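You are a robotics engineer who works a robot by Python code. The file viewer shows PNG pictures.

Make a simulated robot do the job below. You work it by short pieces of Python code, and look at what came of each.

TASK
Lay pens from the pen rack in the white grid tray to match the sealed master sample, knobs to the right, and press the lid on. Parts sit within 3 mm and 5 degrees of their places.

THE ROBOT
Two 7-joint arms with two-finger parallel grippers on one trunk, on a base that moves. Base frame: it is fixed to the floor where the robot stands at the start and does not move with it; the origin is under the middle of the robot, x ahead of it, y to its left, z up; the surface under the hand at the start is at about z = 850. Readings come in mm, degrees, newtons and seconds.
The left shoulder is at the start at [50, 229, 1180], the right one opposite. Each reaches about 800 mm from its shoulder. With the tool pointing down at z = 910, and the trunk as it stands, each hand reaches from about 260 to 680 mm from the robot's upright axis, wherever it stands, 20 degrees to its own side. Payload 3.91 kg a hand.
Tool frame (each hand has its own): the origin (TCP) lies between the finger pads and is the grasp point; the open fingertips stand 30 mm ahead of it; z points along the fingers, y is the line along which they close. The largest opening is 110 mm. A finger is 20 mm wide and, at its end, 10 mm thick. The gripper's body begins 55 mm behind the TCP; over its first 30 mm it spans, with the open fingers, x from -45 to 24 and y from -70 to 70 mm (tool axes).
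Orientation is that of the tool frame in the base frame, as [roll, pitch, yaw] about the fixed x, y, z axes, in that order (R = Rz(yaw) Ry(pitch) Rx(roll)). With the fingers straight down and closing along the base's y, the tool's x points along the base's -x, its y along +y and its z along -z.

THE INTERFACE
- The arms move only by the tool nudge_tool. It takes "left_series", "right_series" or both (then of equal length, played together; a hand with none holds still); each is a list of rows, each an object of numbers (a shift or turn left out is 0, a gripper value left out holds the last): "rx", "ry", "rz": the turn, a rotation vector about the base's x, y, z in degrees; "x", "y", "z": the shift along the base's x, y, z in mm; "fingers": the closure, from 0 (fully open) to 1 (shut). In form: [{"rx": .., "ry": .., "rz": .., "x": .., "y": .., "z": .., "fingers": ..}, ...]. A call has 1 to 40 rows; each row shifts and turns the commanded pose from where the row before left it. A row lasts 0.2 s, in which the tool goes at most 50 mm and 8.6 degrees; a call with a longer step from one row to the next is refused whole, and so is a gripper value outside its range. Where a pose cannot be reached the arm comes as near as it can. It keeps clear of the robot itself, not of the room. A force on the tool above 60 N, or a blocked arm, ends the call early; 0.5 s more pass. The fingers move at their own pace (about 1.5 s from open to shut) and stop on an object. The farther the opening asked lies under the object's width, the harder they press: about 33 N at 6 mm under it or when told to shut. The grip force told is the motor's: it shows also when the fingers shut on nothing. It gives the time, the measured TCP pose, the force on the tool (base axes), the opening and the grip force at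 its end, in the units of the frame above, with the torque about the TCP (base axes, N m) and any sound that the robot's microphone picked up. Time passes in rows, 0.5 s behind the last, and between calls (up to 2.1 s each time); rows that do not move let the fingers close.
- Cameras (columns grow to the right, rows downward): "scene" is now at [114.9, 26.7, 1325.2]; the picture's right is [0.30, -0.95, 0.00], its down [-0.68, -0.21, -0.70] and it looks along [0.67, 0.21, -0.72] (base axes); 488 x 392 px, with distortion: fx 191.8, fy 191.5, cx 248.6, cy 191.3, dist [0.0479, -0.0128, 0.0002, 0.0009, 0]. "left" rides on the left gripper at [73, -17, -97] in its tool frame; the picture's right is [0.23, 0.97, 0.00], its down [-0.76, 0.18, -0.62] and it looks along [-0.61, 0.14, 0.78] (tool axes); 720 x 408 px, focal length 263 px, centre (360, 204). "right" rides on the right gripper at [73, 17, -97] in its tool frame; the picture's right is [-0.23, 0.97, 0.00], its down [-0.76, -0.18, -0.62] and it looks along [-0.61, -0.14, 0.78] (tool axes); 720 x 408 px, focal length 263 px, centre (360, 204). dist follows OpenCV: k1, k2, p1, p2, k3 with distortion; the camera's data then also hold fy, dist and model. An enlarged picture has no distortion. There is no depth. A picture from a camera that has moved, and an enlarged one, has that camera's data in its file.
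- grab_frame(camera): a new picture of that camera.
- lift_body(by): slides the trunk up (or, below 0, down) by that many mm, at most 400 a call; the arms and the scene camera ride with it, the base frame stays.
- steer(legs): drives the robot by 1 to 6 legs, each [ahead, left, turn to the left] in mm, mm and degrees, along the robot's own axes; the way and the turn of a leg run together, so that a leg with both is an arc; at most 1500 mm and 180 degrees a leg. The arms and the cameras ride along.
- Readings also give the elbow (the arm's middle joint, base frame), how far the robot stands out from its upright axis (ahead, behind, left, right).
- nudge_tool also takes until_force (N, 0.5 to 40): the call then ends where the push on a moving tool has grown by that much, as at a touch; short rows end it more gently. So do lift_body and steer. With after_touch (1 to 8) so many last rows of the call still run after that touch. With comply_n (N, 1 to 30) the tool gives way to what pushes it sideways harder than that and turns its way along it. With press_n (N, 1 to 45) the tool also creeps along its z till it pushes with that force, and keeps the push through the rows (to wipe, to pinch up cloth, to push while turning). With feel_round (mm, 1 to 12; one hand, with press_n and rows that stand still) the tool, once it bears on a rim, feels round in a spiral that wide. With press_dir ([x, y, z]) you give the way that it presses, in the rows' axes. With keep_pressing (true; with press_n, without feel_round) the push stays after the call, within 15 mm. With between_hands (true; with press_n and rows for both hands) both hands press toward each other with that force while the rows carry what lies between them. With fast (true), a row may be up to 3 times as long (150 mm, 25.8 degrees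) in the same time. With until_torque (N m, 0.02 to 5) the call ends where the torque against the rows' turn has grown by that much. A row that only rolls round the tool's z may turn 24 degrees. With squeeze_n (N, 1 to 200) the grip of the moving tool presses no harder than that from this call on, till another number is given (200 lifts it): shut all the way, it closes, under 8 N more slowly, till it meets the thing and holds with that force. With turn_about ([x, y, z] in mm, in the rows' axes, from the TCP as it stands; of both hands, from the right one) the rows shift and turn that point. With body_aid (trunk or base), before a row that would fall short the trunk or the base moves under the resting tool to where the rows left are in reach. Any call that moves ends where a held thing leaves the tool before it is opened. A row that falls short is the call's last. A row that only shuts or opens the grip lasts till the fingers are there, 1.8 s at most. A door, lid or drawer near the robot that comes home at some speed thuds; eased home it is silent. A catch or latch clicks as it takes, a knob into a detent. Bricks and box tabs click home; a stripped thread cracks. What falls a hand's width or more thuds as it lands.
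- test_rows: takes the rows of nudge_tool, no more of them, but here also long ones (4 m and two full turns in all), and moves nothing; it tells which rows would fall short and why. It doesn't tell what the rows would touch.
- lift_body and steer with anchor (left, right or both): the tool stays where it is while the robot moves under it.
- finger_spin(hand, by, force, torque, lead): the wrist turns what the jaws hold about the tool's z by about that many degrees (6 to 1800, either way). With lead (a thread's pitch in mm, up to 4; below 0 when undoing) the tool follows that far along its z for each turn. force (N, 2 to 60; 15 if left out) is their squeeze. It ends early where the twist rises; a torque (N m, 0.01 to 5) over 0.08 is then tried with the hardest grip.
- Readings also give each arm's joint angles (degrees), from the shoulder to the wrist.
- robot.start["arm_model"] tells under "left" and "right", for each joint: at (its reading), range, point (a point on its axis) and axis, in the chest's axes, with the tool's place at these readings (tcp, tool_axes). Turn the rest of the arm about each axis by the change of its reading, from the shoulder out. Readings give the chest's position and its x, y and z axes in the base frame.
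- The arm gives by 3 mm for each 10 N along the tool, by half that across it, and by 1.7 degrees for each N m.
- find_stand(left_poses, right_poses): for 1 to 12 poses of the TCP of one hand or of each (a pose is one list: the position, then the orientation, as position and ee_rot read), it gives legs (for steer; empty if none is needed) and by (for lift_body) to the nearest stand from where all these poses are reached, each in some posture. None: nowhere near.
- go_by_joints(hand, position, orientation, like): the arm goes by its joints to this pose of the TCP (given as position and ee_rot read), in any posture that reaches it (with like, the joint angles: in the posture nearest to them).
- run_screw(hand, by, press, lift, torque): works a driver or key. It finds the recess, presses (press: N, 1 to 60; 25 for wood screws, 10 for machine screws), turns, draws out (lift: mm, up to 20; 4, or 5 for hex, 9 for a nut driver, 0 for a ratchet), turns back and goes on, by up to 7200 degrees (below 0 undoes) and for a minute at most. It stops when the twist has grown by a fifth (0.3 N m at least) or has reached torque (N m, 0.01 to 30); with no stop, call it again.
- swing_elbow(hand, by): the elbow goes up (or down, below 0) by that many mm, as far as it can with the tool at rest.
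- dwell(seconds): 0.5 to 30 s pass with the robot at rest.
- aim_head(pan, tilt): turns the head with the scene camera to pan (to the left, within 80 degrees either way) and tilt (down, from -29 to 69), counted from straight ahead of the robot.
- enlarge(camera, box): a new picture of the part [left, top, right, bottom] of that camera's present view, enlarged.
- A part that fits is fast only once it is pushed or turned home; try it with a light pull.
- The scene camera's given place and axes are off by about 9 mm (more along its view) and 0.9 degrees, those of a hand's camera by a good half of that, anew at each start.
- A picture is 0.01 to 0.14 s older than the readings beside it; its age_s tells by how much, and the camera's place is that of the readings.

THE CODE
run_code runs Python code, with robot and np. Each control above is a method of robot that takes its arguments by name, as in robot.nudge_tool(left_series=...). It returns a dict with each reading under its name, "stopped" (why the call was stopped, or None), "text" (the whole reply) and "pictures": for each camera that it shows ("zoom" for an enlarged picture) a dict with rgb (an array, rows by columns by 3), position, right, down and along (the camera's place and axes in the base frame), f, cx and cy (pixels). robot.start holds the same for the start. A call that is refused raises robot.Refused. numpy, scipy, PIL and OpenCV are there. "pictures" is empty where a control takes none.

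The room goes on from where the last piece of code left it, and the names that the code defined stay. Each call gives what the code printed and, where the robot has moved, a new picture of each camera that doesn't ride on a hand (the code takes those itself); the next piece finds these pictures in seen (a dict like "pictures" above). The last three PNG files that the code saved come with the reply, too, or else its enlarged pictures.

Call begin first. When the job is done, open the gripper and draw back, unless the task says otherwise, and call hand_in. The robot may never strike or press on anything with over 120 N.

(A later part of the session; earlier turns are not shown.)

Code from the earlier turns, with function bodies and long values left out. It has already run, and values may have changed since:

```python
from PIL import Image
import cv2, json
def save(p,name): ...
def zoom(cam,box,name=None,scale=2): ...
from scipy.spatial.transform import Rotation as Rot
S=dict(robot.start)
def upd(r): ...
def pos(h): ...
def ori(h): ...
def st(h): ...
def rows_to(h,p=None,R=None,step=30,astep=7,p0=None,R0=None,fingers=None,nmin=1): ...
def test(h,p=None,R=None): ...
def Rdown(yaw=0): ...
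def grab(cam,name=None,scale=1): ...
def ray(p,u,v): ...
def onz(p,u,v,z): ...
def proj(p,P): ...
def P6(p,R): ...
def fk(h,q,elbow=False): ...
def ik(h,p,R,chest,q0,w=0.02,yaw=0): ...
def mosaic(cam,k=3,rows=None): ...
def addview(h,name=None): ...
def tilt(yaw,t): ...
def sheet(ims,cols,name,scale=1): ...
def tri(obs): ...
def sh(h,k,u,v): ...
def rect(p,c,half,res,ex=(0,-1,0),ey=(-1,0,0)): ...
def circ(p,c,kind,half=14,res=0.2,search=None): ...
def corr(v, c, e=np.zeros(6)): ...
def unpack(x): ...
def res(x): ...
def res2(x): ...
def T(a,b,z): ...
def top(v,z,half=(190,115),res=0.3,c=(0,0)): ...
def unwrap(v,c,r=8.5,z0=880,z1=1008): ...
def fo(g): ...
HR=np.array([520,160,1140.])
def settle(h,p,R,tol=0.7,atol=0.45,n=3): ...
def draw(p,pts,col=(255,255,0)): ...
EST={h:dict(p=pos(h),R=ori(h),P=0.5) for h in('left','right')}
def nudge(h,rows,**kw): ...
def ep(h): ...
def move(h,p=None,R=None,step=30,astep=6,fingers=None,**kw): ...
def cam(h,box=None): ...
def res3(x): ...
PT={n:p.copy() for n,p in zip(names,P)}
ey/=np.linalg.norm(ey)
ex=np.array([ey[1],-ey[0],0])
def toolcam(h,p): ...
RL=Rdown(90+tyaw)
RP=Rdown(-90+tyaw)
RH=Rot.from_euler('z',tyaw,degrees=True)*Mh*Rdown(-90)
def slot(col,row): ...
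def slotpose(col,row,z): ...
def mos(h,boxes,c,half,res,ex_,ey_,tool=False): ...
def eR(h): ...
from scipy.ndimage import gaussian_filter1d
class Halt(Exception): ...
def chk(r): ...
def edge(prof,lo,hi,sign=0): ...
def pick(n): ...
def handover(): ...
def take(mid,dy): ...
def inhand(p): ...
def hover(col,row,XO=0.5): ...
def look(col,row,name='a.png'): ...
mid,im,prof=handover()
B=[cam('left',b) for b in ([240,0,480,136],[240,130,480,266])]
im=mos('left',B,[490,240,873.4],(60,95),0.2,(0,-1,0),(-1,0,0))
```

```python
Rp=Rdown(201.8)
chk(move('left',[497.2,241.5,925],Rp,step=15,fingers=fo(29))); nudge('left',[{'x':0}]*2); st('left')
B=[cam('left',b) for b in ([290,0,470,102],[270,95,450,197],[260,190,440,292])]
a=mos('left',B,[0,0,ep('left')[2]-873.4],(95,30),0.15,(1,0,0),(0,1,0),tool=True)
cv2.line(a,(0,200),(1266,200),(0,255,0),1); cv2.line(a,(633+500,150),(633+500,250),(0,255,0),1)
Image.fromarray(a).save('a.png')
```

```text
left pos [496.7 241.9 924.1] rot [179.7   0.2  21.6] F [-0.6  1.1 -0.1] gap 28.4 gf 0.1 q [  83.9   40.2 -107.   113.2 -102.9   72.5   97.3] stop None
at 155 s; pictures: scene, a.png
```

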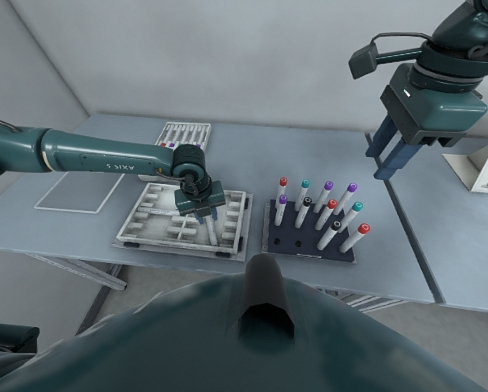

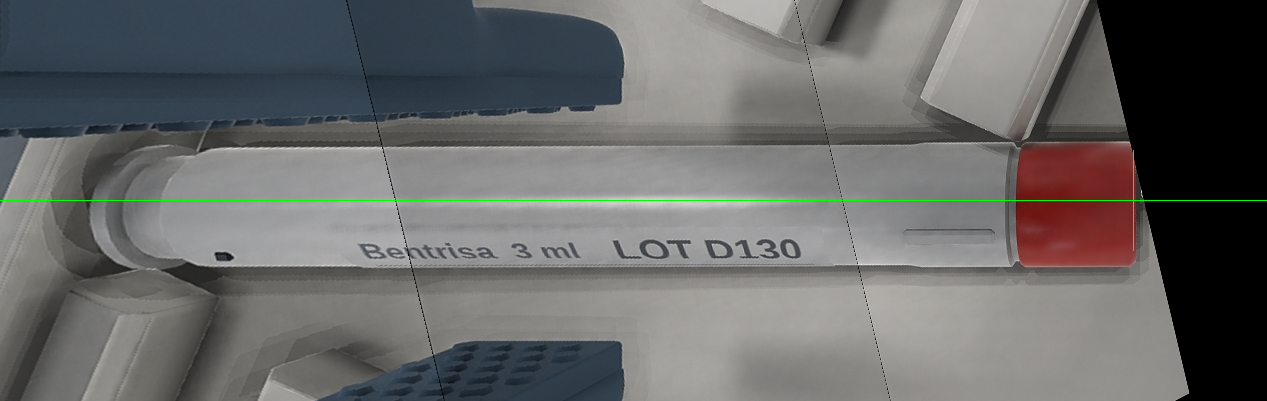

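```python
chk(move('left',(ep('left')+eR('left').apply([0,0.4,0]))*[1,1,0]+[0,0,897.2],Rp,step=4,until_force=3)); st('left')
nudge('left',[{'fingers':1}]+[{'x':0}]*3,squeeze_n=20); st('left')
chk(nudge('left',[{'z':5}]*8,until_force=5))
chk(move('left',ep('left')*[1,1,0]+[0,10,975],step=15))
chk(move('left',slot('L',3)+[0,0,975],RL)); 
hover('L',3,0); d,a=look('L',3); Image.fromarray(a).save('a.png')
```

```text
left pos [497.6 241.6 898.4] rot [-179.8    0.    22.2] F [ 0.7  0.4 -0.4] gap 28.4 gf 0.0 q [  80.8   38.6 -108.3  110.5 -105.9   70.6   97.9] stop None
left pos [497.1 241.3 898.4] rot [-179.9   -0.3   22.1] F [0.2 0.8 0.1] gap 17.7 gf 19.3 q [  80.7   38.7 -108.4  110.8 -106.5   70.5   98.3] stop None
{'y': np.float64(0.3000000000000007), 'd': np.float64(18.6), 'x0': np.float64(56.7), 'x1': np.float64(74.9), 'col': array([165.36,  46.06,  41.67])} edges 1103 24.3 157 16.5 corr ex,ey 1.3 0.15 rot [179.9, 0.1, -92.4]
at 168 s; pictures: scene, a.png
```

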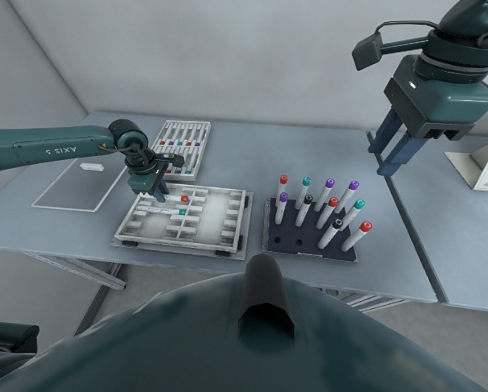

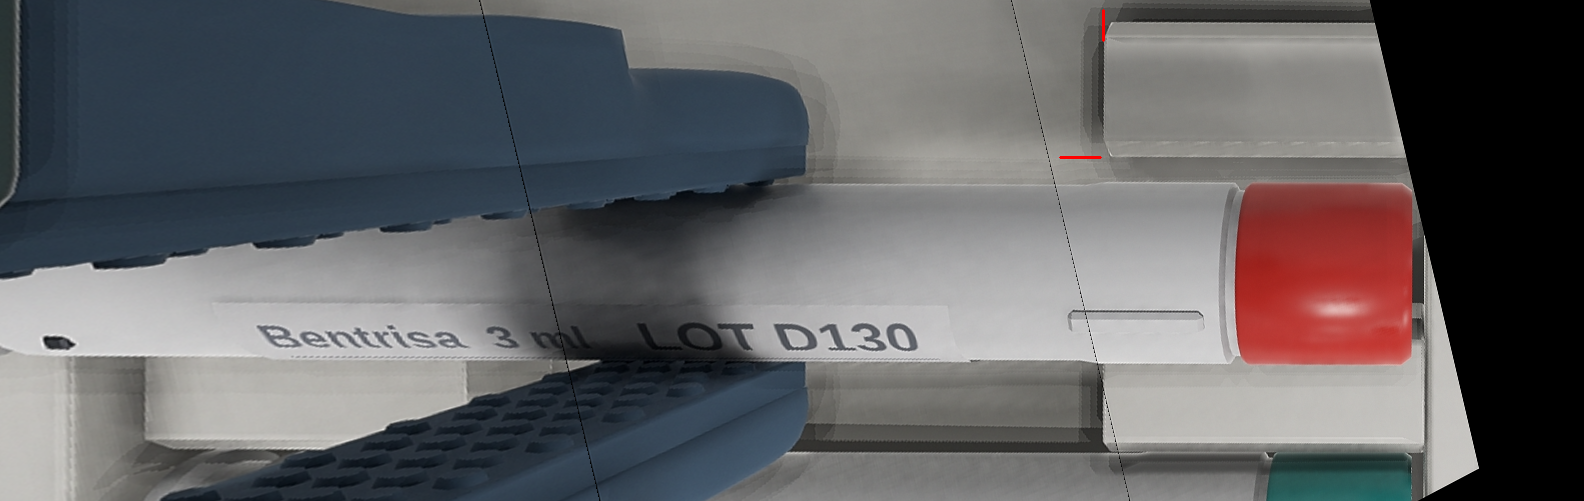

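```python
PARK=np.array([520,410,1195.])
def lower(d):
    chk(move('left',ep('left')+d,RL)); nudge('left',[{'x':0}])
    p0=ep('left'); n=int((p0[2]-893)/1.5)
    r=nudge('left',[{'z':-1.5}]*n,until_force=3); st('left')
    EST['left']['p'][:2]=(EST['left']['p'][:2]+3*p0[:2])/4
    if pos('left')[2]>899.8: raise Halt('stopped high')
def release(col,row,name=None):
    nudge('left',[{'fingers':fo(22)}]+[{'x':0}]*2)
    chk(nudge('left',[{'z':5}]*7,until_force=4))
    sc=slot(col,row)
    chk(move('left',sc-10*ey+[0,0,985],RL,fingers=fo(60))); nudge('left',[{'x':0}]*2)
    p=cam('left',[230,0,530,270]); im=rect(p,sc+[0,0,874],(95,30),0.25,ex=-ey,ey=-ex)
    chk(move('left',[PARK[0],PARK[1],1060],RL,step=40,fingers=fo(42))); chk(move('left',PARK,RL,step=40))
    return im
lower(d); im=release('L',3); Image.fromarray(im).save('a.png'); st('left')
```

```text
STOPPED: stopped in row 18 (left hand): the force on the tool changed by as much as was asked; the commanded pose now lies on the row's line, as far along as the tool got
left pos [562.2 392.4 897.9] rot [179.8  -0.1 -92.1] F [-0.2  0.8  0.7] gap 17.7 gf 19.3 q [  82.2   55.3 -105.9   97.6  -97.6   68.6  -47.8] stop stopped in row 18 (left hand): the force on the tool changed by as much as was asked; the commanded pose now lies on the row's line, as far along as the tool got
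left pos [ 520.5  407.2 1195. ] rot [-179.8    0.3  -92.5] F [ 0.4 -0.3 -0.4] gap 41.8 gf 0.0 q [113.3  63.  -90.1 105.9 -73.9 106.9 -47.2] stop None
at 180 s; pictures: scene, a.png
```

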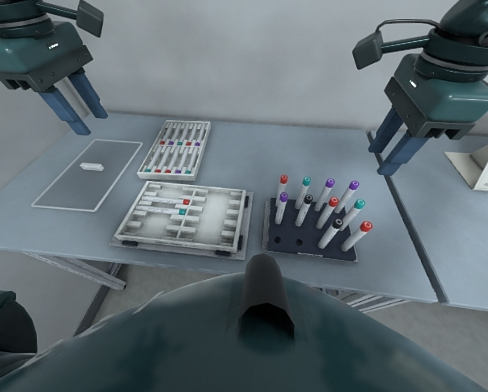

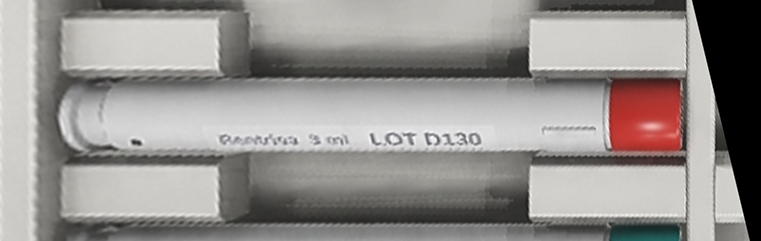

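```python
_pick=pick
def pick(n):
    assert np.linalg.norm(pos('left')-PARK)<15,'left hand not parked'
    _pick(n)
def handover():
    assert np.linalg.norm(pos('left')-PARK)<15,'left hand not parked'
    mid=ep('right')+eR('right').apply([0,0,68.0])
    chk(move('left',mid+[0,0,55],RL,fingers=fo(42))); chk(move('left',mid+[0,0,50],RL)); nudge('left',[{'x':0}])
    p=toolcam('left',cam('left',[270,110,450,212])); im=rect(p,[0,0,50],(30,20),0.1,ex=(1,0,0),ey=(0,1,0))
    prof=im[:,200:330].astype(float).mean(1)
    return mid,im,prof
pick('M1'); mid,im,prof=handover(); Image.fromarray(im).save('b.png')
print(edge(prof,80,140),edge(prof,265,320)); st('left'); st('right')
```

```text
pen M1 seen off [ 0.  -0.4  0. ] colour [64.11 33.39 97.72]
(np.int64(115), np.float64(13.480697631774685)) (np.int64(297), np.float64(16.460707118089005))
left pos [ 524.1  227.8 1189.7] rot [-179.8    0.   -92.3] F [-1.1  0.  -0.5] gap 41.8 gf 0.1 q [111.5  36.6 -88.4 104.3 -69.6  99.3 -22.7] stop None
right pos [ 520.4  161.  1140.2] rot [-89.8  -0.2  -2.4] F [-0.2 -0.2  0.1] gap 17.9 gf 18.6 q [ 58.9  36.7 -69.8 111.5 -46.9  20.9  25.4] stop None
at 199 s; pictures: scene, b.png
```

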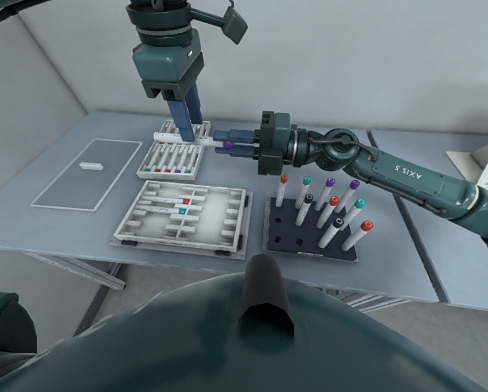

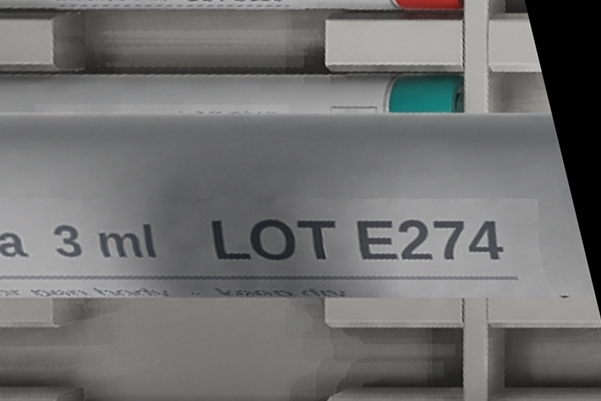

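```python
print(S['right_elbow'])
take(mid,0.3); print(S['right_elbow'])
hover('L',1,0); d,a=look('L',1); Image.fromarray(a).save('a.png')
```

```text
[385.5, -298.0, 1099.2]
both hold 17.7 [1.4, -0.3, -0.4] [-2.0, -1.1, 0.2]
[341.8, -344.3, 1093.4]
{'y': np.float64(0.4499999999999993), 'd': np.float64(18.9), 'x0': np.float64(53.1), 'x1': np.float64(71.6), 'col': array([102.46,  55.97, 141.97])} edges 1113 28.1 162 18.3 corr ex,ey 0.01 -4.43 rot [-179.9, -0.1, -92.3]
at 209 s; pictures: scene, a.png
```

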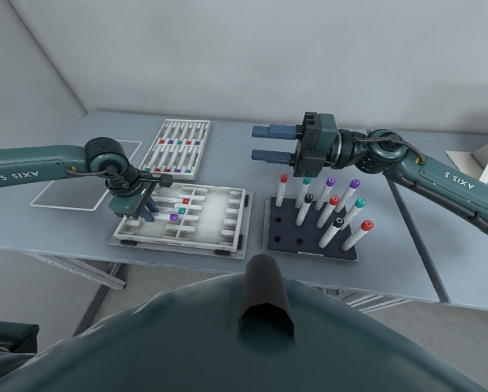

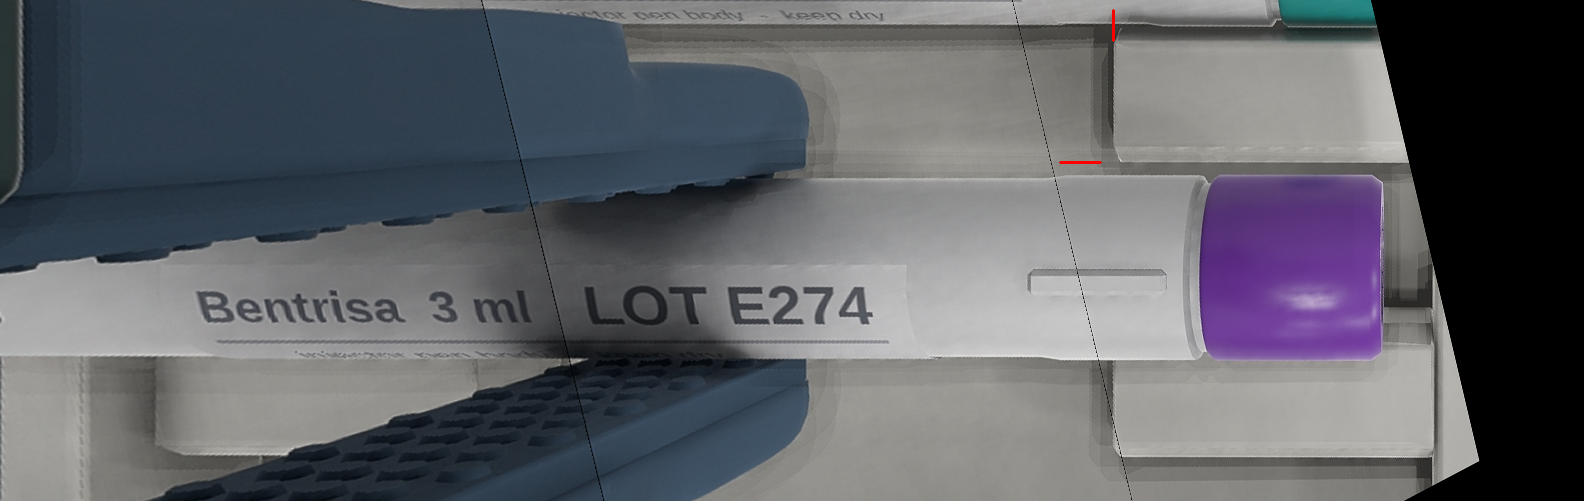

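```python
def place(col,row,d):
    for i in range(3):
        if np.linalg.norm(d)<1.5: break
        if np.linalg.norm(d)>8: raise Halt('big correction')
        chk(move('left',ep('left')+d,RL)); nudge('left',[{'x':0}]); d,a=look(col,row)
    else: raise Halt('no convergence')
    lower(d); return release(col,row)
im=place('L',1,d); Image.fromarray(im).save('a.png')
```

```text
{'y': np.float64(0.4499999999999993), 'd': np.float64(18.9), 'x0': np.float64(53.1), 'x1': np.float64(71.6), 'col': array([ 99.18,  54.13, 137.72])} edges 1106 28.3 159 16.6 corr ex,ey 0.36 0.58 rot [-179.9, 0.4, -92.3]
STOPPED: stopped in row 18 (left hand): the force on the tool changed by as much as was asked; the commanded pose now lies on the row's line, as far along as the tool got
left pos [490.6 392.6 894.8] rot [-179.9   -0.2  -92.4] F [-0.6  0.1  0.9] gap 17.7 gf 17.6 q [  83.6   64.6 -110.1  114.5 -104.    67.6  -39.2] stop stopped in row 18 (left hand): the force on the tool changed by as much as was asked; the commanded pose now lies on the row's line, as far along as the tool got
at 222 s; pictures: scene, a.png
```

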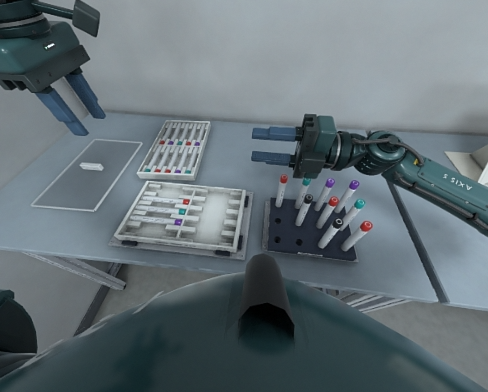

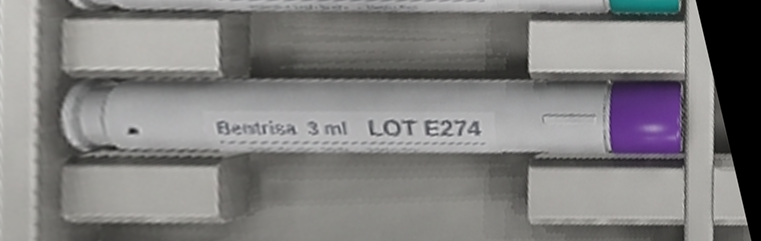

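```python
def fetch(n,col,row):
    if S['right_elbow'][2]<1125 and abs(ori('right').apply([0,0,1])[2])<0.2:
        upd(robot.swing_elbow(hand='right',by=float(1145-S['right_elbow'][2])))
    pick(n); mid,im,prof=handover()
    (e0,s0),(e1,s1)=edge(prof,80,140),edge(prof,265,325); print('pen edges',e0,e1,round(s0),round(s1),'elbow',S['right_elbow'])
    if not 174<e1-e0<190: Image.fromarray(im).save('b.png'); globals()['MID']=mid; raise Halt('edges')
    take(mid,(e0+e1)/20-20-0.3)
    hover(col,row,-1); d,a=look(col,row)
    return d,np.vstack([np.pad(im[::2,::2],((0,0),(0,a.shape[1]//2+a.shape[1]%2-im[::2,::2].shape[1]),(0,0))),a[::2,::2]])
d,a=fetch('B1','L',0); Image.fromarray(a).save('a.png')
```

```text
pen B1 seen off [0.4 0.4 0. ] colour [120.    29.89  26.75]
pen edges 112 272 16 17 elbow [395.2, -306.1, 1136.6]
Traceback (most recent call last):
  File "code37", line 11, in <module>
    d,a=fetch('B1','L',0); Image.fromarray(a).save('a.png')
        ~~~~~^^^^^^^^^^^^
  File "code37", line 7, in fetch
    if not 174<e1-e0<190: Image.fromarray(im).save('b.png'); globals()['MID']=mid; raise Halt('edges')
                                                                                   ^^^^^^^^^^^^^^^^^^^
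Halt: edges
at 245 s; pictures: scene, b.png
```

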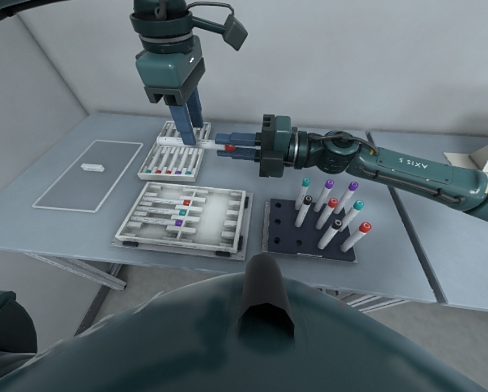

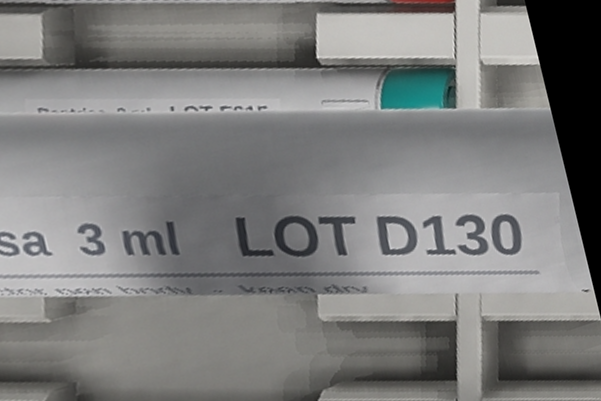

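```python
def pair(prof):
    g=np.abs(gaussian_filter1d(prof.mean(1),1.2,order=1))
    b=max((np.sqrt(g[i]*g[i+w]),i,i+w) for i in range(80,145) for w in range(179,186)); return b
def fetch(n,col,row):
    if S['right_elbow'][2]<1125 and abs(ori('right').apply([0,0,1])[2])<0.2:
        upd(robot.swing_elbow(hand='right',by=float(1145-S['right_elbow'][2])))
    pick(n); mid,im,prof=handover()
    s0,e0,e1=pair(prof); print('pen edges',e0,e1,round(s0),'elbow',S['right_elbow'])
    if s0<4 or abs(e0+e1-406)>50: Image.fromarray(im).save('b.png'); globals()['MID']=mid; raise Halt('edges')
    take(mid,(e0+e1)/20-20-0.3)
    hover(col,row,-1); return look(col,row)
take(MID,0.0); hover('L',0,-1); d,a=look('L',0); Image.fromarray(a).save('a.png')
```

```text
both hold 17.6 [-0.4, 0.4, -0.3] [0.6, 0.1, -0.3]
{'y': np.float64(0.75), 'd': np.float64(19.1), 'x0': np.float64(55.1), 'x1': np.float64(73.9), 'col': array([130.73,  37.55,  34.49])} edges 1103 28.5 157 3.4 corr ex,ey 1.33 -0.23 rot [179.8, 0.1, -92.4]
at 255 s; pictures: scene, a.png
```

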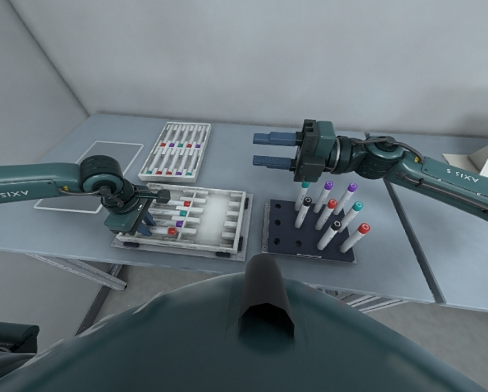

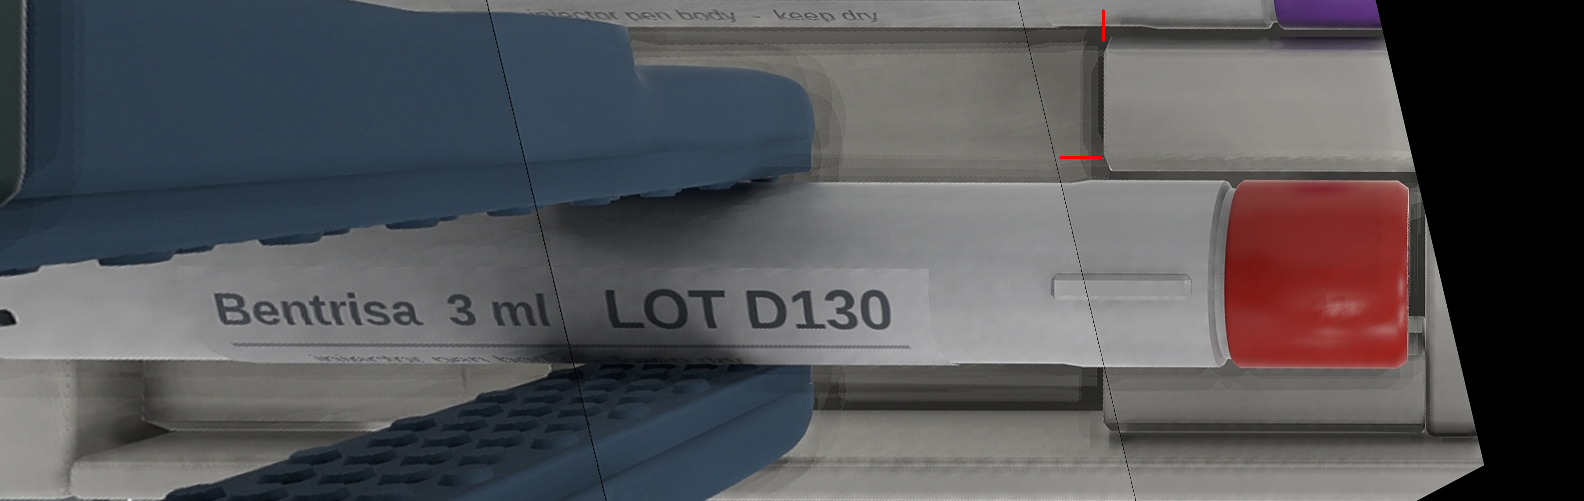

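```python
def look(col,row):
    sc=slot(col,row)
    B=[cam('left',b) for b in ([290,0,470,102],[270,95,450,197],[260,190,440,292])]
    a=mos('left',B,sc+[0,0,877.2],(95,30),0.12,-ey,-ex); g=a.astype(float).mean(2)
    xe,s1=edge(g[95:140].mean(0),1080,1140,1); ye,s2=edge(g[:,1140:1200].mean(1),135,182,-1)
    ih=inhand(B[0])
    corner=sc-ey*(xe*0.12-95)-ex*(ye*0.12-30)
    want=corner-37.0*ey-9.7*ex
    kn=ep('left')+eR('left').apply([ih['x1'],ih['y'],23.5])
    d=want-kn; d[2]=0
    print({k:np.round(v,1).tolist() for k,v in ih.items()},'edges',xe,round(s1,1),ye,round(s2,1),'corr ex,ey',round(d@ex,2),round(d@ey,2),'rot',S['left_ee_rot'])
    cv2.line(a,(xe,10),(xe,40),(255,0,0),2); cv2.line(a,(1060,ye),(1100,ye),(255,0,0),2)
    if min(s1,s2)<7 or not 17.8<ih['x1']-ih['x0']<19.3: Image.fromarray(a).save('b.png'); raise Halt('weak measure')
    return d,a
def release(col,row,name=None):
    nudge('left',[{'fingers':fo(21.2 if row in(0,4) else 22)}]+[{'x':0}]*2); print('released',S['left_finger_gap'],S['left_force'])
    chk(nudge('left',[{'z':5}]*7,until_force=4))
    sc=slot(col,row)
    chk(move('left',sc-10*ey+[0,0,985],RL,fingers=fo(60))); nudge('left',[{'x':0}]*2)
    p=cam('left',[230,0,530,270]); im=rect(p,sc+[0,0,874],(95,30),0.25,ex=-ey,ey=-ex)
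    chk(move('left',[PARK[0],PARK[1],1060],RL,step=40,fingers=fo(42))); chk(move('left',PARK,RL,step=40))
    return im
d,a=look('L',0); im=place('L',0,d); Image.fromarray(im).save('a.png')
```

```text
{'y': 0.8, 'd': 19.1, 'x0': 55.1, 'x1': 73.9, 'col': [134.5, 38.9, 35.8]} edges 1103 28.8 171 16.2 corr ex,ey -0.35 -0.23 rot [179.8, 0.1, -92.4]
left pos [453.9 395.  894.4] rot [179.8   0.3 -92.5] F [-1.4  0.9  2.5] gap 17.6 gf 19.0 q [  81.6   68.3 -112.4  120.1 -109.1   66.1  -35.9] stop None
released 21.5 [0.3, -0.4, -0.3]
at 266 s; pictures: scene, a.png
```

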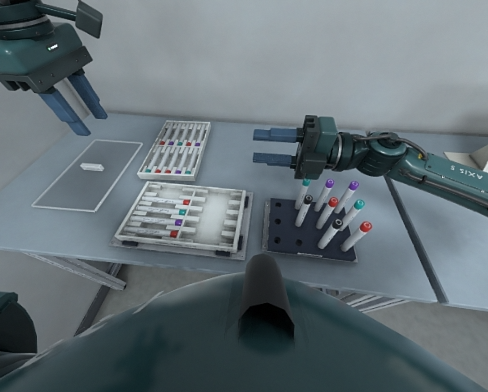

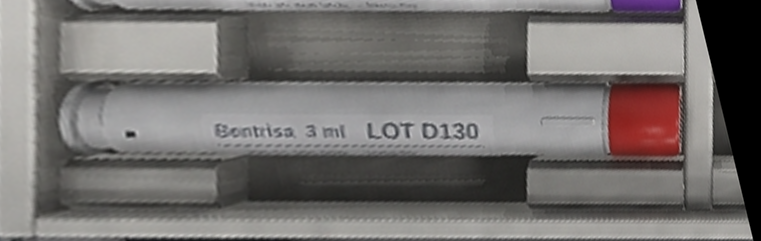

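```python
d,a=fetch('B3','L',4); Image.fromarray(a).save('a.png')
```

```text
pen B3 seen off [ 0.4 -1.4  0. ] colour [68.25 41.36 99.78]
pen edges 100 280 8 elbow [391.9, -305.0, 1123.0]
both hold 17.5 [0.4, -0.2, 0.5] [-0.6, 0.5, -0.5]
{'y': 0.7, 'd': 18.9, 'x0': 55.1, 'x1': 73.6, 'col': [94.8, 51.9, 131.7]} edges 1104 13.5 150 7.1 corr ex,ey 2.58 -0.23 rot [-179.9, 0.0, -92.4]
at 298 s; pictures: scene, a.png
```

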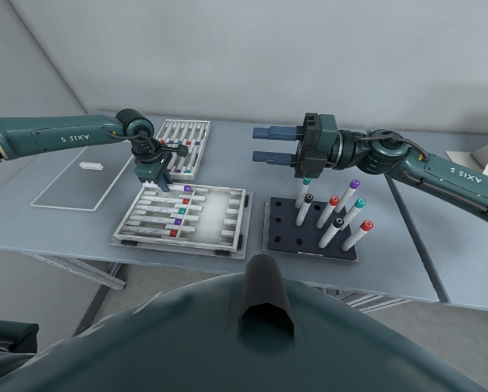

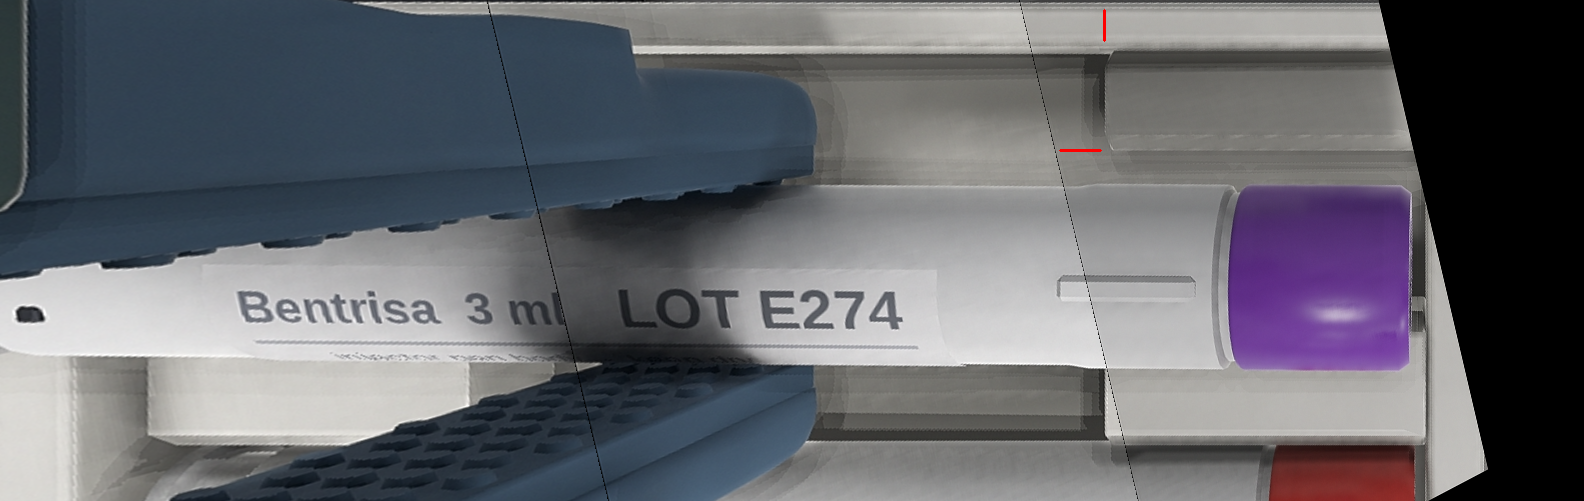

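```python
def slot(col,row): return T((row-2)*36.0+0.9,(80.3 if col=='L' else -79.3),0)
_look=look
def look(col,row):
    global YAW
    d,a=_look(col,row); g=a.astype(float).mean(2)
    yk,_=edge((lambda s:(s.max(2)-s.min(2)))(a[:,1290:1350].astype(float)).mean(1),335,390,-1)
    y1,s1=edge(a[:,975:1040].astype(float).mean(1),yk-7,yk+2); y0,s0=edge(a[:,60:200].astype(float).mean(1),yk-20,yk+14)
    YAW=float(np.degrees((y1-y0)/(1008-130))); print('   lower edge',yk,y1,y0,round(s1),round(s0),'yaw corr',round(YAW,2))
    cv2.line(a,(60,y0),(90,y0),(255,0,0),1); cv2.line(a,(975,y1),(1005,y1),(255,0,0),1)
    return d,a
def correct(d,yaw):
    R=Rot.from_euler('z',(eR('left')*Rdown(0).inv()).as_rotvec(degrees=True)[2]+yaw,degrees=True)*Rdown(0)
    dk=(R.apply([73,0,23.5])-eR('left').apply([73,0,23.5]))*[1,1,0]
    chk(move('left',ep('left')+d-dk,R)); nudge('left',[{'x':0}])
correct(d,0.6); d,a=look('L',4); Image.fromarray(a).save('a.png')
```

```text
{'y': 0.7, 'd': 18.9, 'x0': 55.1, 'x1': 73.6, 'col': [94.1, 51.5, 130.7]} edges 1112 11.8 168 4.9 corr ex,ey -0.02 -0.58 rot [-179.9, 0.1, -92.1]
Traceback (most recent call last):
  File "code41", line 16, in <module>
    correct(d,0.6); d,a=look('L',4); Image.fromarray(a).save('a.png')
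                        ~~~~^^^^^^^
  File "code41", line 6, in look
    d,a=_look(col,row); g=a.astype(float).mean(2)
        ~~~~~^^^^^^^^^
  File "code39", line 14, in look
    if min(s1,s2)<7 or not 17.8<ih['x1']-ih['x0']<19.3: Image.fromarray(a).save('b.png'); raise Halt('weak measure')
                                                                                          ^^^^^^^^^^^^^^^^^^^^^^^^^^
Halt: weak measure
at 299 s; pictures: scene, b.png
```

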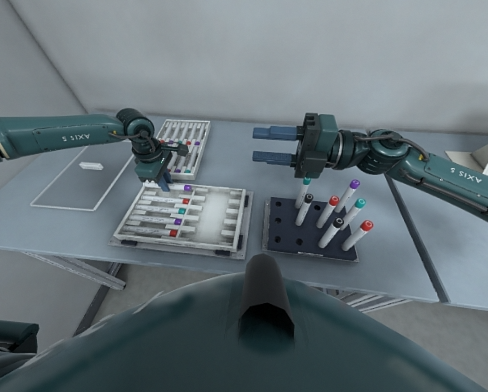

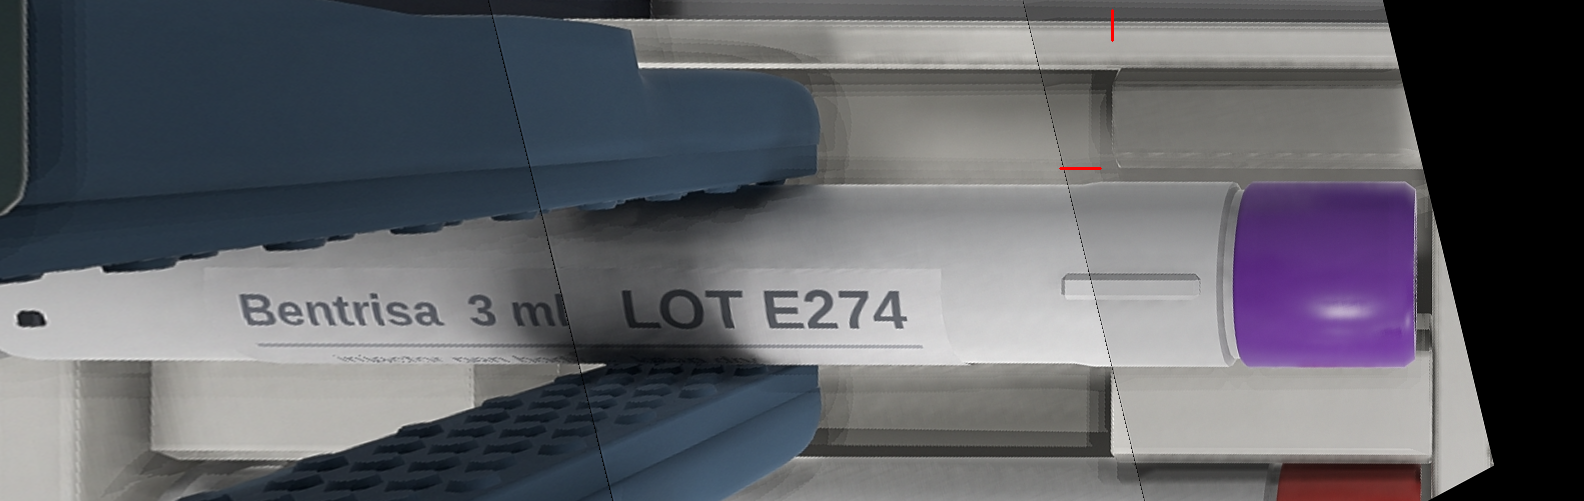

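```python
def lower(d,yaw):
    correct(d,yaw)
    p0=ep('left'); n=int((p0[2]-892)/1.5)
    r=nudge('left',[{'z':-1.5}]*n,until_force=3); print('down at',pos('left'),S['left_force'])
    EST['left']['p'][:2]=(EST['left']['p'][:2]+3*p0[:2])/4
    if pos('left')[2]>899.5: raise Halt('stopped high')
lower(-0.5*ey,0.3); im=release('L',4); Image.fromarray(im).save('a.png')
```

```text
STOPPED: stopped in row 19 (left hand): the force on the tool changed by as much as was asked; the commanded pose now lies on the row's line, as far along as the tool got
down at [598.2 388.7 897.2] [-0.3, 0.2, 1.0]
released 21.8 [-0.3, 0.1, 0.4]
at 311 s; pictures: scene, a.png
```

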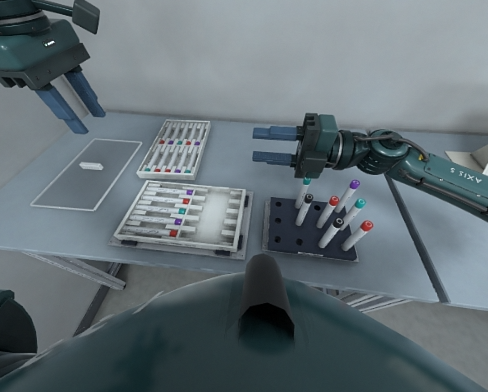

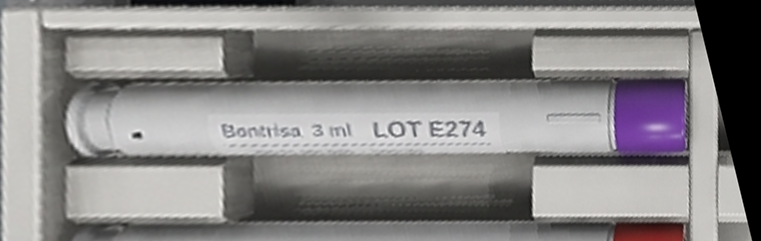

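```python
def take(mid,dy):
    gl=np.array([*(ep('left')+eR('left').apply([0,dy,0]))[:2],mid[2]+23.5])
    chk(move('left',gl,RL,step=10,until_force=5))
    nudge('left',[{'fingers':1}]+[{'x':0}]*3,squeeze_n=20); print('both hold',S['left_finger_gap'],S['left_force'],S['right_force'])
    if not 16.5<S['left_finger_gap']<19: raise Halt('gap')
    nudge('right',[{'fingers':fo(42)}]+[{'x':0}]*2)
    chk(move('right',ep('right')-160*ey,step=18))
    assert pos('right')[1]<15
def _look(col,row):
    sc=slot(col,row)
    B=[cam('left',b) for b in ([290,0,470,102],[270,95,450,197],[260,190,440,292])]
    a=mos('left',B,sc+[0,0,877.2],(95,30),0.12,-ey,-ex); g=a.astype(float).mean(2)
    xe,s1=edge(g[95:140].mean(0),1080,1140,1); ye,s2=edge(g[:,1140:1200].mean(1),135,186,-1)
    ih=inhand(B[0])
    corner=sc-ey*(xe*0.12-95)-ex*(ye*0.12-30)
    want=corner-37.0*ey-9.7*ex
    kn=ep('left')+eR('left').apply([ih['x1'],ih['y'],23.5])
    d=want-kn; d[2]=0
    print({k:np.round(v,1).tolist() for k,v in ih.items()},'edges',xe,round(s1,1),ye,round(s2,1),'corr ex,ey',round(d@ex,2),round(d@ey,2),'rot',S['left_ee_rot'])
    cv2.line(a,(xe,10),(xe,40),(255,0,0),2); cv2.line(a,(1060,ye),(1100,ye),(255,0,0),2)
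    return d,a
def hover(col,row,XO):
    sc=slot(col,row)+XO*ey
    chk(move('left',sc+[0,0,965],RL,step=35)); chk(move('left',sc+[0,0,921],RL,step=10)); nudge('left',[{'x':0}])
def fetch2(n,col,row):
    d,a=fetch(n,col,row)
    if np.linalg.norm(d)>7 or abs(YAW)>1.3: Image.fromarray(a).save('a.png'); raise Halt('big')
    if np.linalg.norm(d)>0.8 or abs(YAW)>0.3: correct(d,YAW); d,a=look(col,row)
    Image.fromarray(a).save('a.png'); return d
d=fetch2('M3','R',2)
```

```text
pen M3 seen off [-0.8 -0.4  0. ] colour [114.89  25.03  22.69]
pen edges 115 294 8 elbow [394.7, -304.4, 1125.0]
both hold 17.5 [1.8, -0.3, -0.4] [-1.3, -1.6, -0.1]
{'y': 0.2, 'd': 18.9, 'x0': 55.2, 'x1': 73.7, 'col': [148.2, 43.1, 39.5]} edges 1116 24.3 170 16.0 corr ex,ey 0.23 -1.03 rot [179.8, -0.2, -92.2]
   lower edge 371 369 371 38 25 yaw corr -0.13
{'y': 0.2, 'd': 18.9, 'x0': 55.2, 'x1': 73.7, 'col': [146.1, 42.1, 38.6]} edges 1116 22.3 164 15.2 corr ex,ey 0.18 -0.0 rot [-179.6, -0.1, -92.1]
   lower edge 363 361 365 36 22 yaw corr -0.26
at 345 s; pictures: scene, a.png
```

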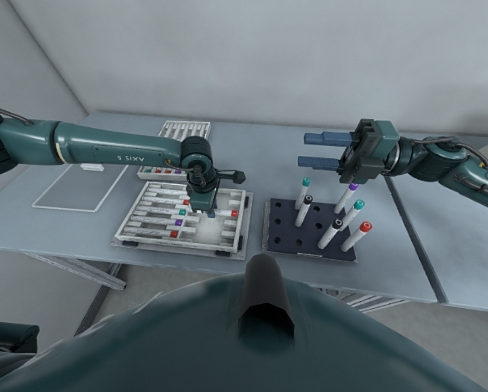

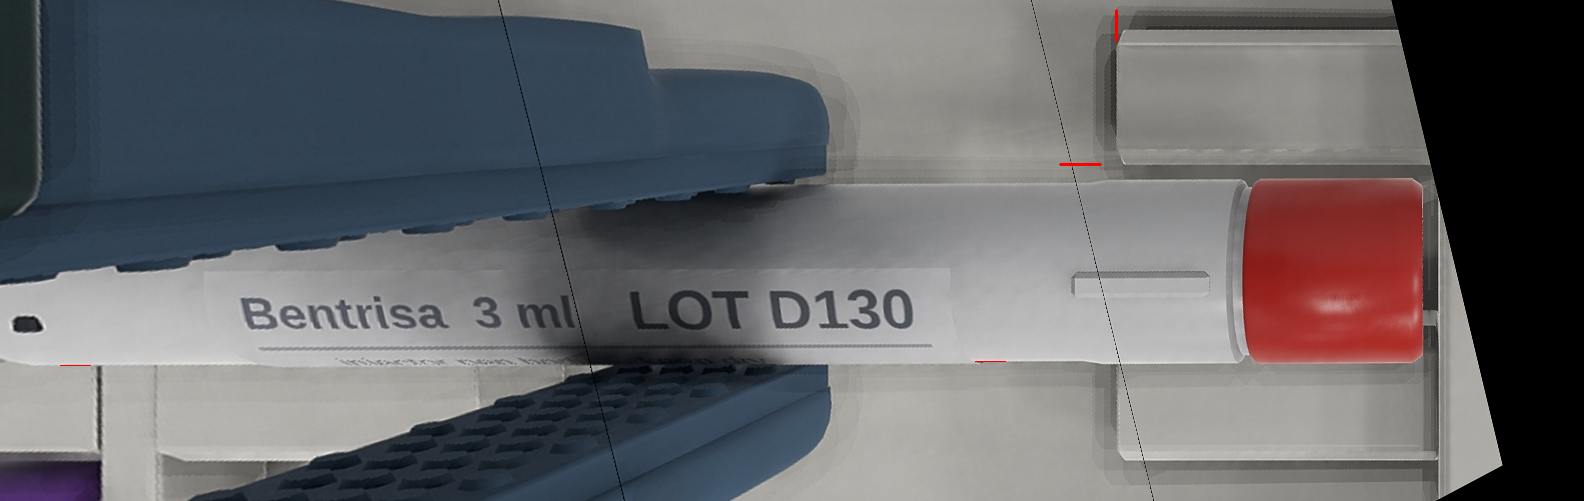

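```python
lower(d,YAW); im=release('R',2); Image.fromarray(im).save('c.png')
d=fetch2('F4','R',1)
```

```text
STOPPED: stopped in row 19 (left hand): the force on the tool changed by as much as was asked; the commanded pose now lies on the row's line, as far along as the tool got
down at [518.7 232.8 896.6] [-1.0, 0.2, 0.5]
released 21.7 [-0.5, -0.5, 0.6]
pen F4 seen off [ 0.  -0.6  0. ] colour [123.97  31.97  29.56]
pen edges 111 296 6 elbow [388.3, -300.8, 1109.0]
both hold 17.4 [-1.2, 0.0, -0.4] [0.9, 0.4, -0.9]
{'y': -0.2, 'd': 18.8, 'x0': 54.3, 'x1': 72.8, 'col': [149.6, 43.0, 39.4]} edges 1115 25.5 163 20.6 corr ex,ey 0.63 -2.0 rot [-179.7, 0.0, -92.2]
   lower edge 365 365 373 44 27 yaw corr -0.52
{'y': -0.2, 'd': 18.8, 'x0': 54.3, 'x1': 72.8, 'col': [148.6, 43.1, 39.5]} edges 1116 24.5 170 17.7 corr ex,ey -1.16 -0.22 rot [179.8, 0.0, -92.6]
   lower edge 358 356 358 42 26 yaw corr -0.13
at 390 s; pictures: scene, c.png, a.png
```

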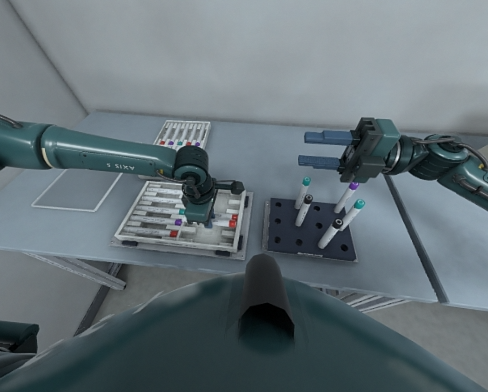

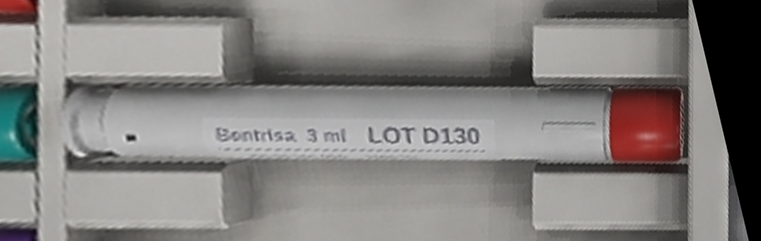

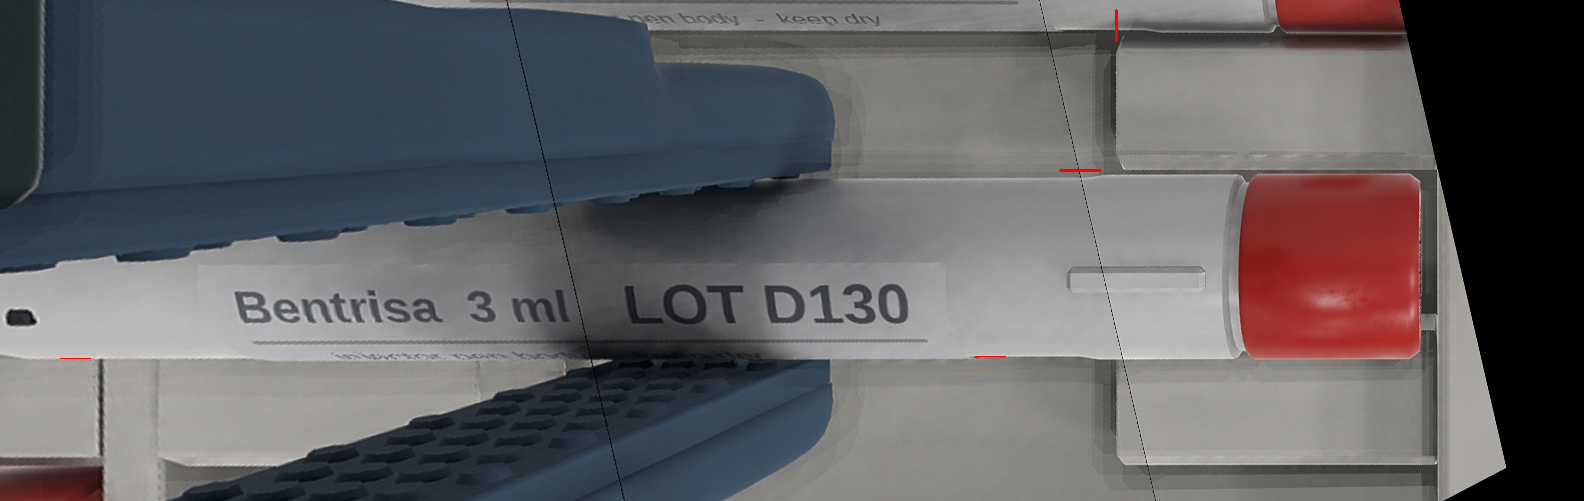

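```python
lower(d*0.8,0); im=release('R',1); Image.fromarray(im).save('c.png')
d=fetch2('B4','R',3)
```

```text
STOPPED: stopped in row 19 (left hand): the force on the tool changed by as much as was asked; the commanded pose now lies on the row's line, as far along as the tool got
down at [483.2 233.5 896.6] [-0.8, -0.1, 0.1]
released 21.8 [-0.3, 0.0, -0.4]
pen B4 seen off [-0.4 -0.6  0. ] colour [67.17 41.   97.39]
pen edges 102 282 9 elbow [392.9, -304.6, 1124.3]
both hold 17.6 [0.1, -0.2, -0.2] [-0.2, 0.7, -0.3]
{'y': -0.1, 'd': 18.9, 'x0': 55.6, 'x1': 74.2, 'col': [91.6, 51.1, 128.4]} edges 1118 19.8 169 13.0 corr ex,ey -0.25 -0.9 rot [-179.9, -0.2, -92.2]
   lower edge 365 364 369 39 23 yaw corr -0.33
{'y': -0.1, 'd': 18.9, 'x0': 55.6, 'x1': 74.2, 'col': [95.5, 53.6, 133.5]} edges 1116 19.4 167 12.4 corr ex,ey -0.42 0.14 rot [-179.9, -0.2, -92.2]
   lower edge 361 360 365 37 20 yaw corr -0.33
at 437 s; pictures: scene, c.png, a.png
```

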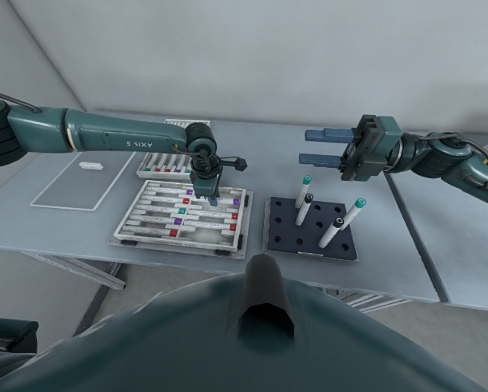

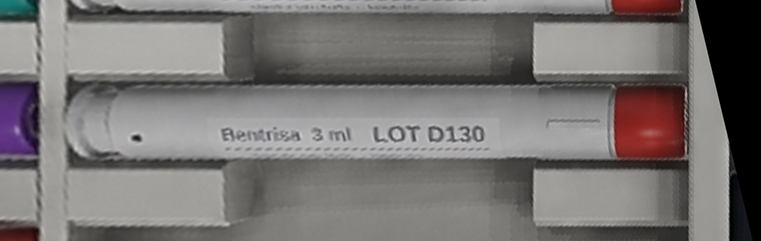

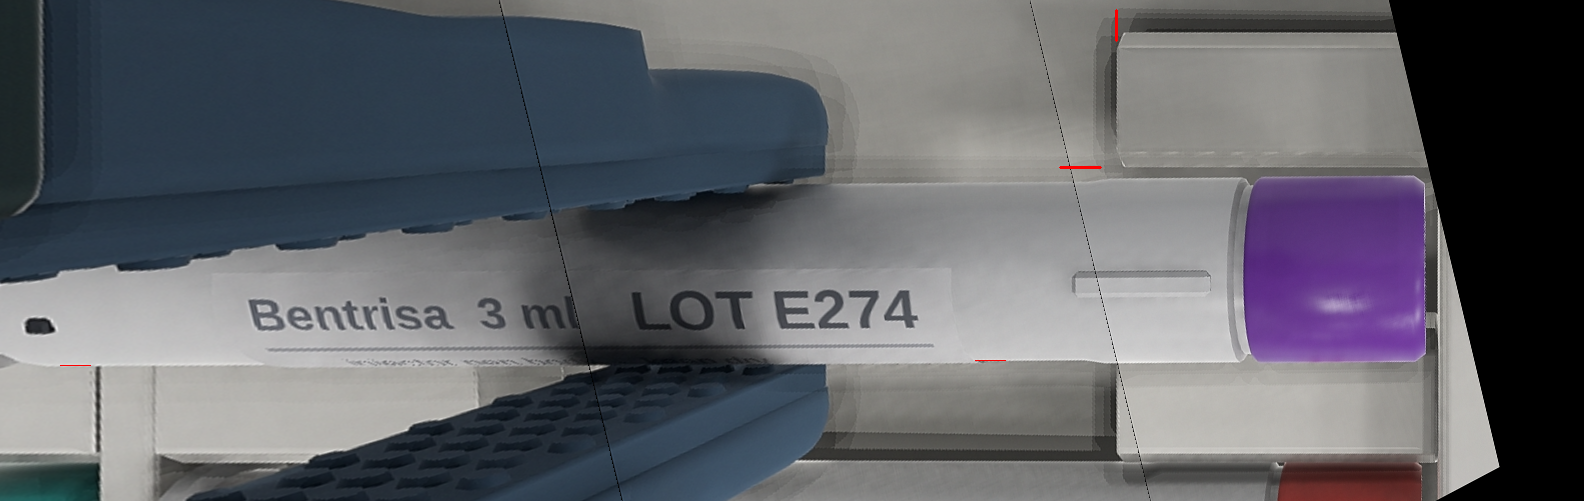

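```python
lower(0.2*ey,0); im=release('R',3); Image.fromarray(im).save('c.png')
d=fetch2('B2','R',4)
```

```text
STOPPED: stopped in row 19 (left hand): the force on the tool changed by as much as was asked; the commanded pose now lies on the row's line, as far along as the tool got
down at [555.7 231.8 895.3] [-0.1, -0.1, 0.5]
released 21.8 [0.1, -0.1, -0.1]
pen B2 seen off [ 0.  -0.8  0. ] colour [13.44 83.56 82.39]
pen edges 119 299 7 elbow [386.6, -301.6, 1108.3]
both hold 17.5 [0.6, 1.1, 0.4] [-2.2, -0.3, 0.0]
{'y': 0.5, 'd': 19.0, 'x0': 54.8, 'x1': 73.5, 'col': [27.8, 108.9, 106.4]} edges 1118 16.8 164 13.0 corr ex,ey 1.11 -1.73 rot [179.9, -0.3, -92.1]
   lower edge 373 371 372 55 20 yaw corr -0.07
{'y': 0.5, 'd': 19.0, 'x0': 54.8, 'x1': 73.4, 'col': [28.2, 109.2, 106.7]} edges 1117 12.8 166 10.3 corr ex,ey -0.01 0.28 rot [180.0, -0.3, -92.1]
   lower edge 366 363 365 42 19 yaw corr -0.13
at 482 s; pictures: scene, c.png, a.png
```

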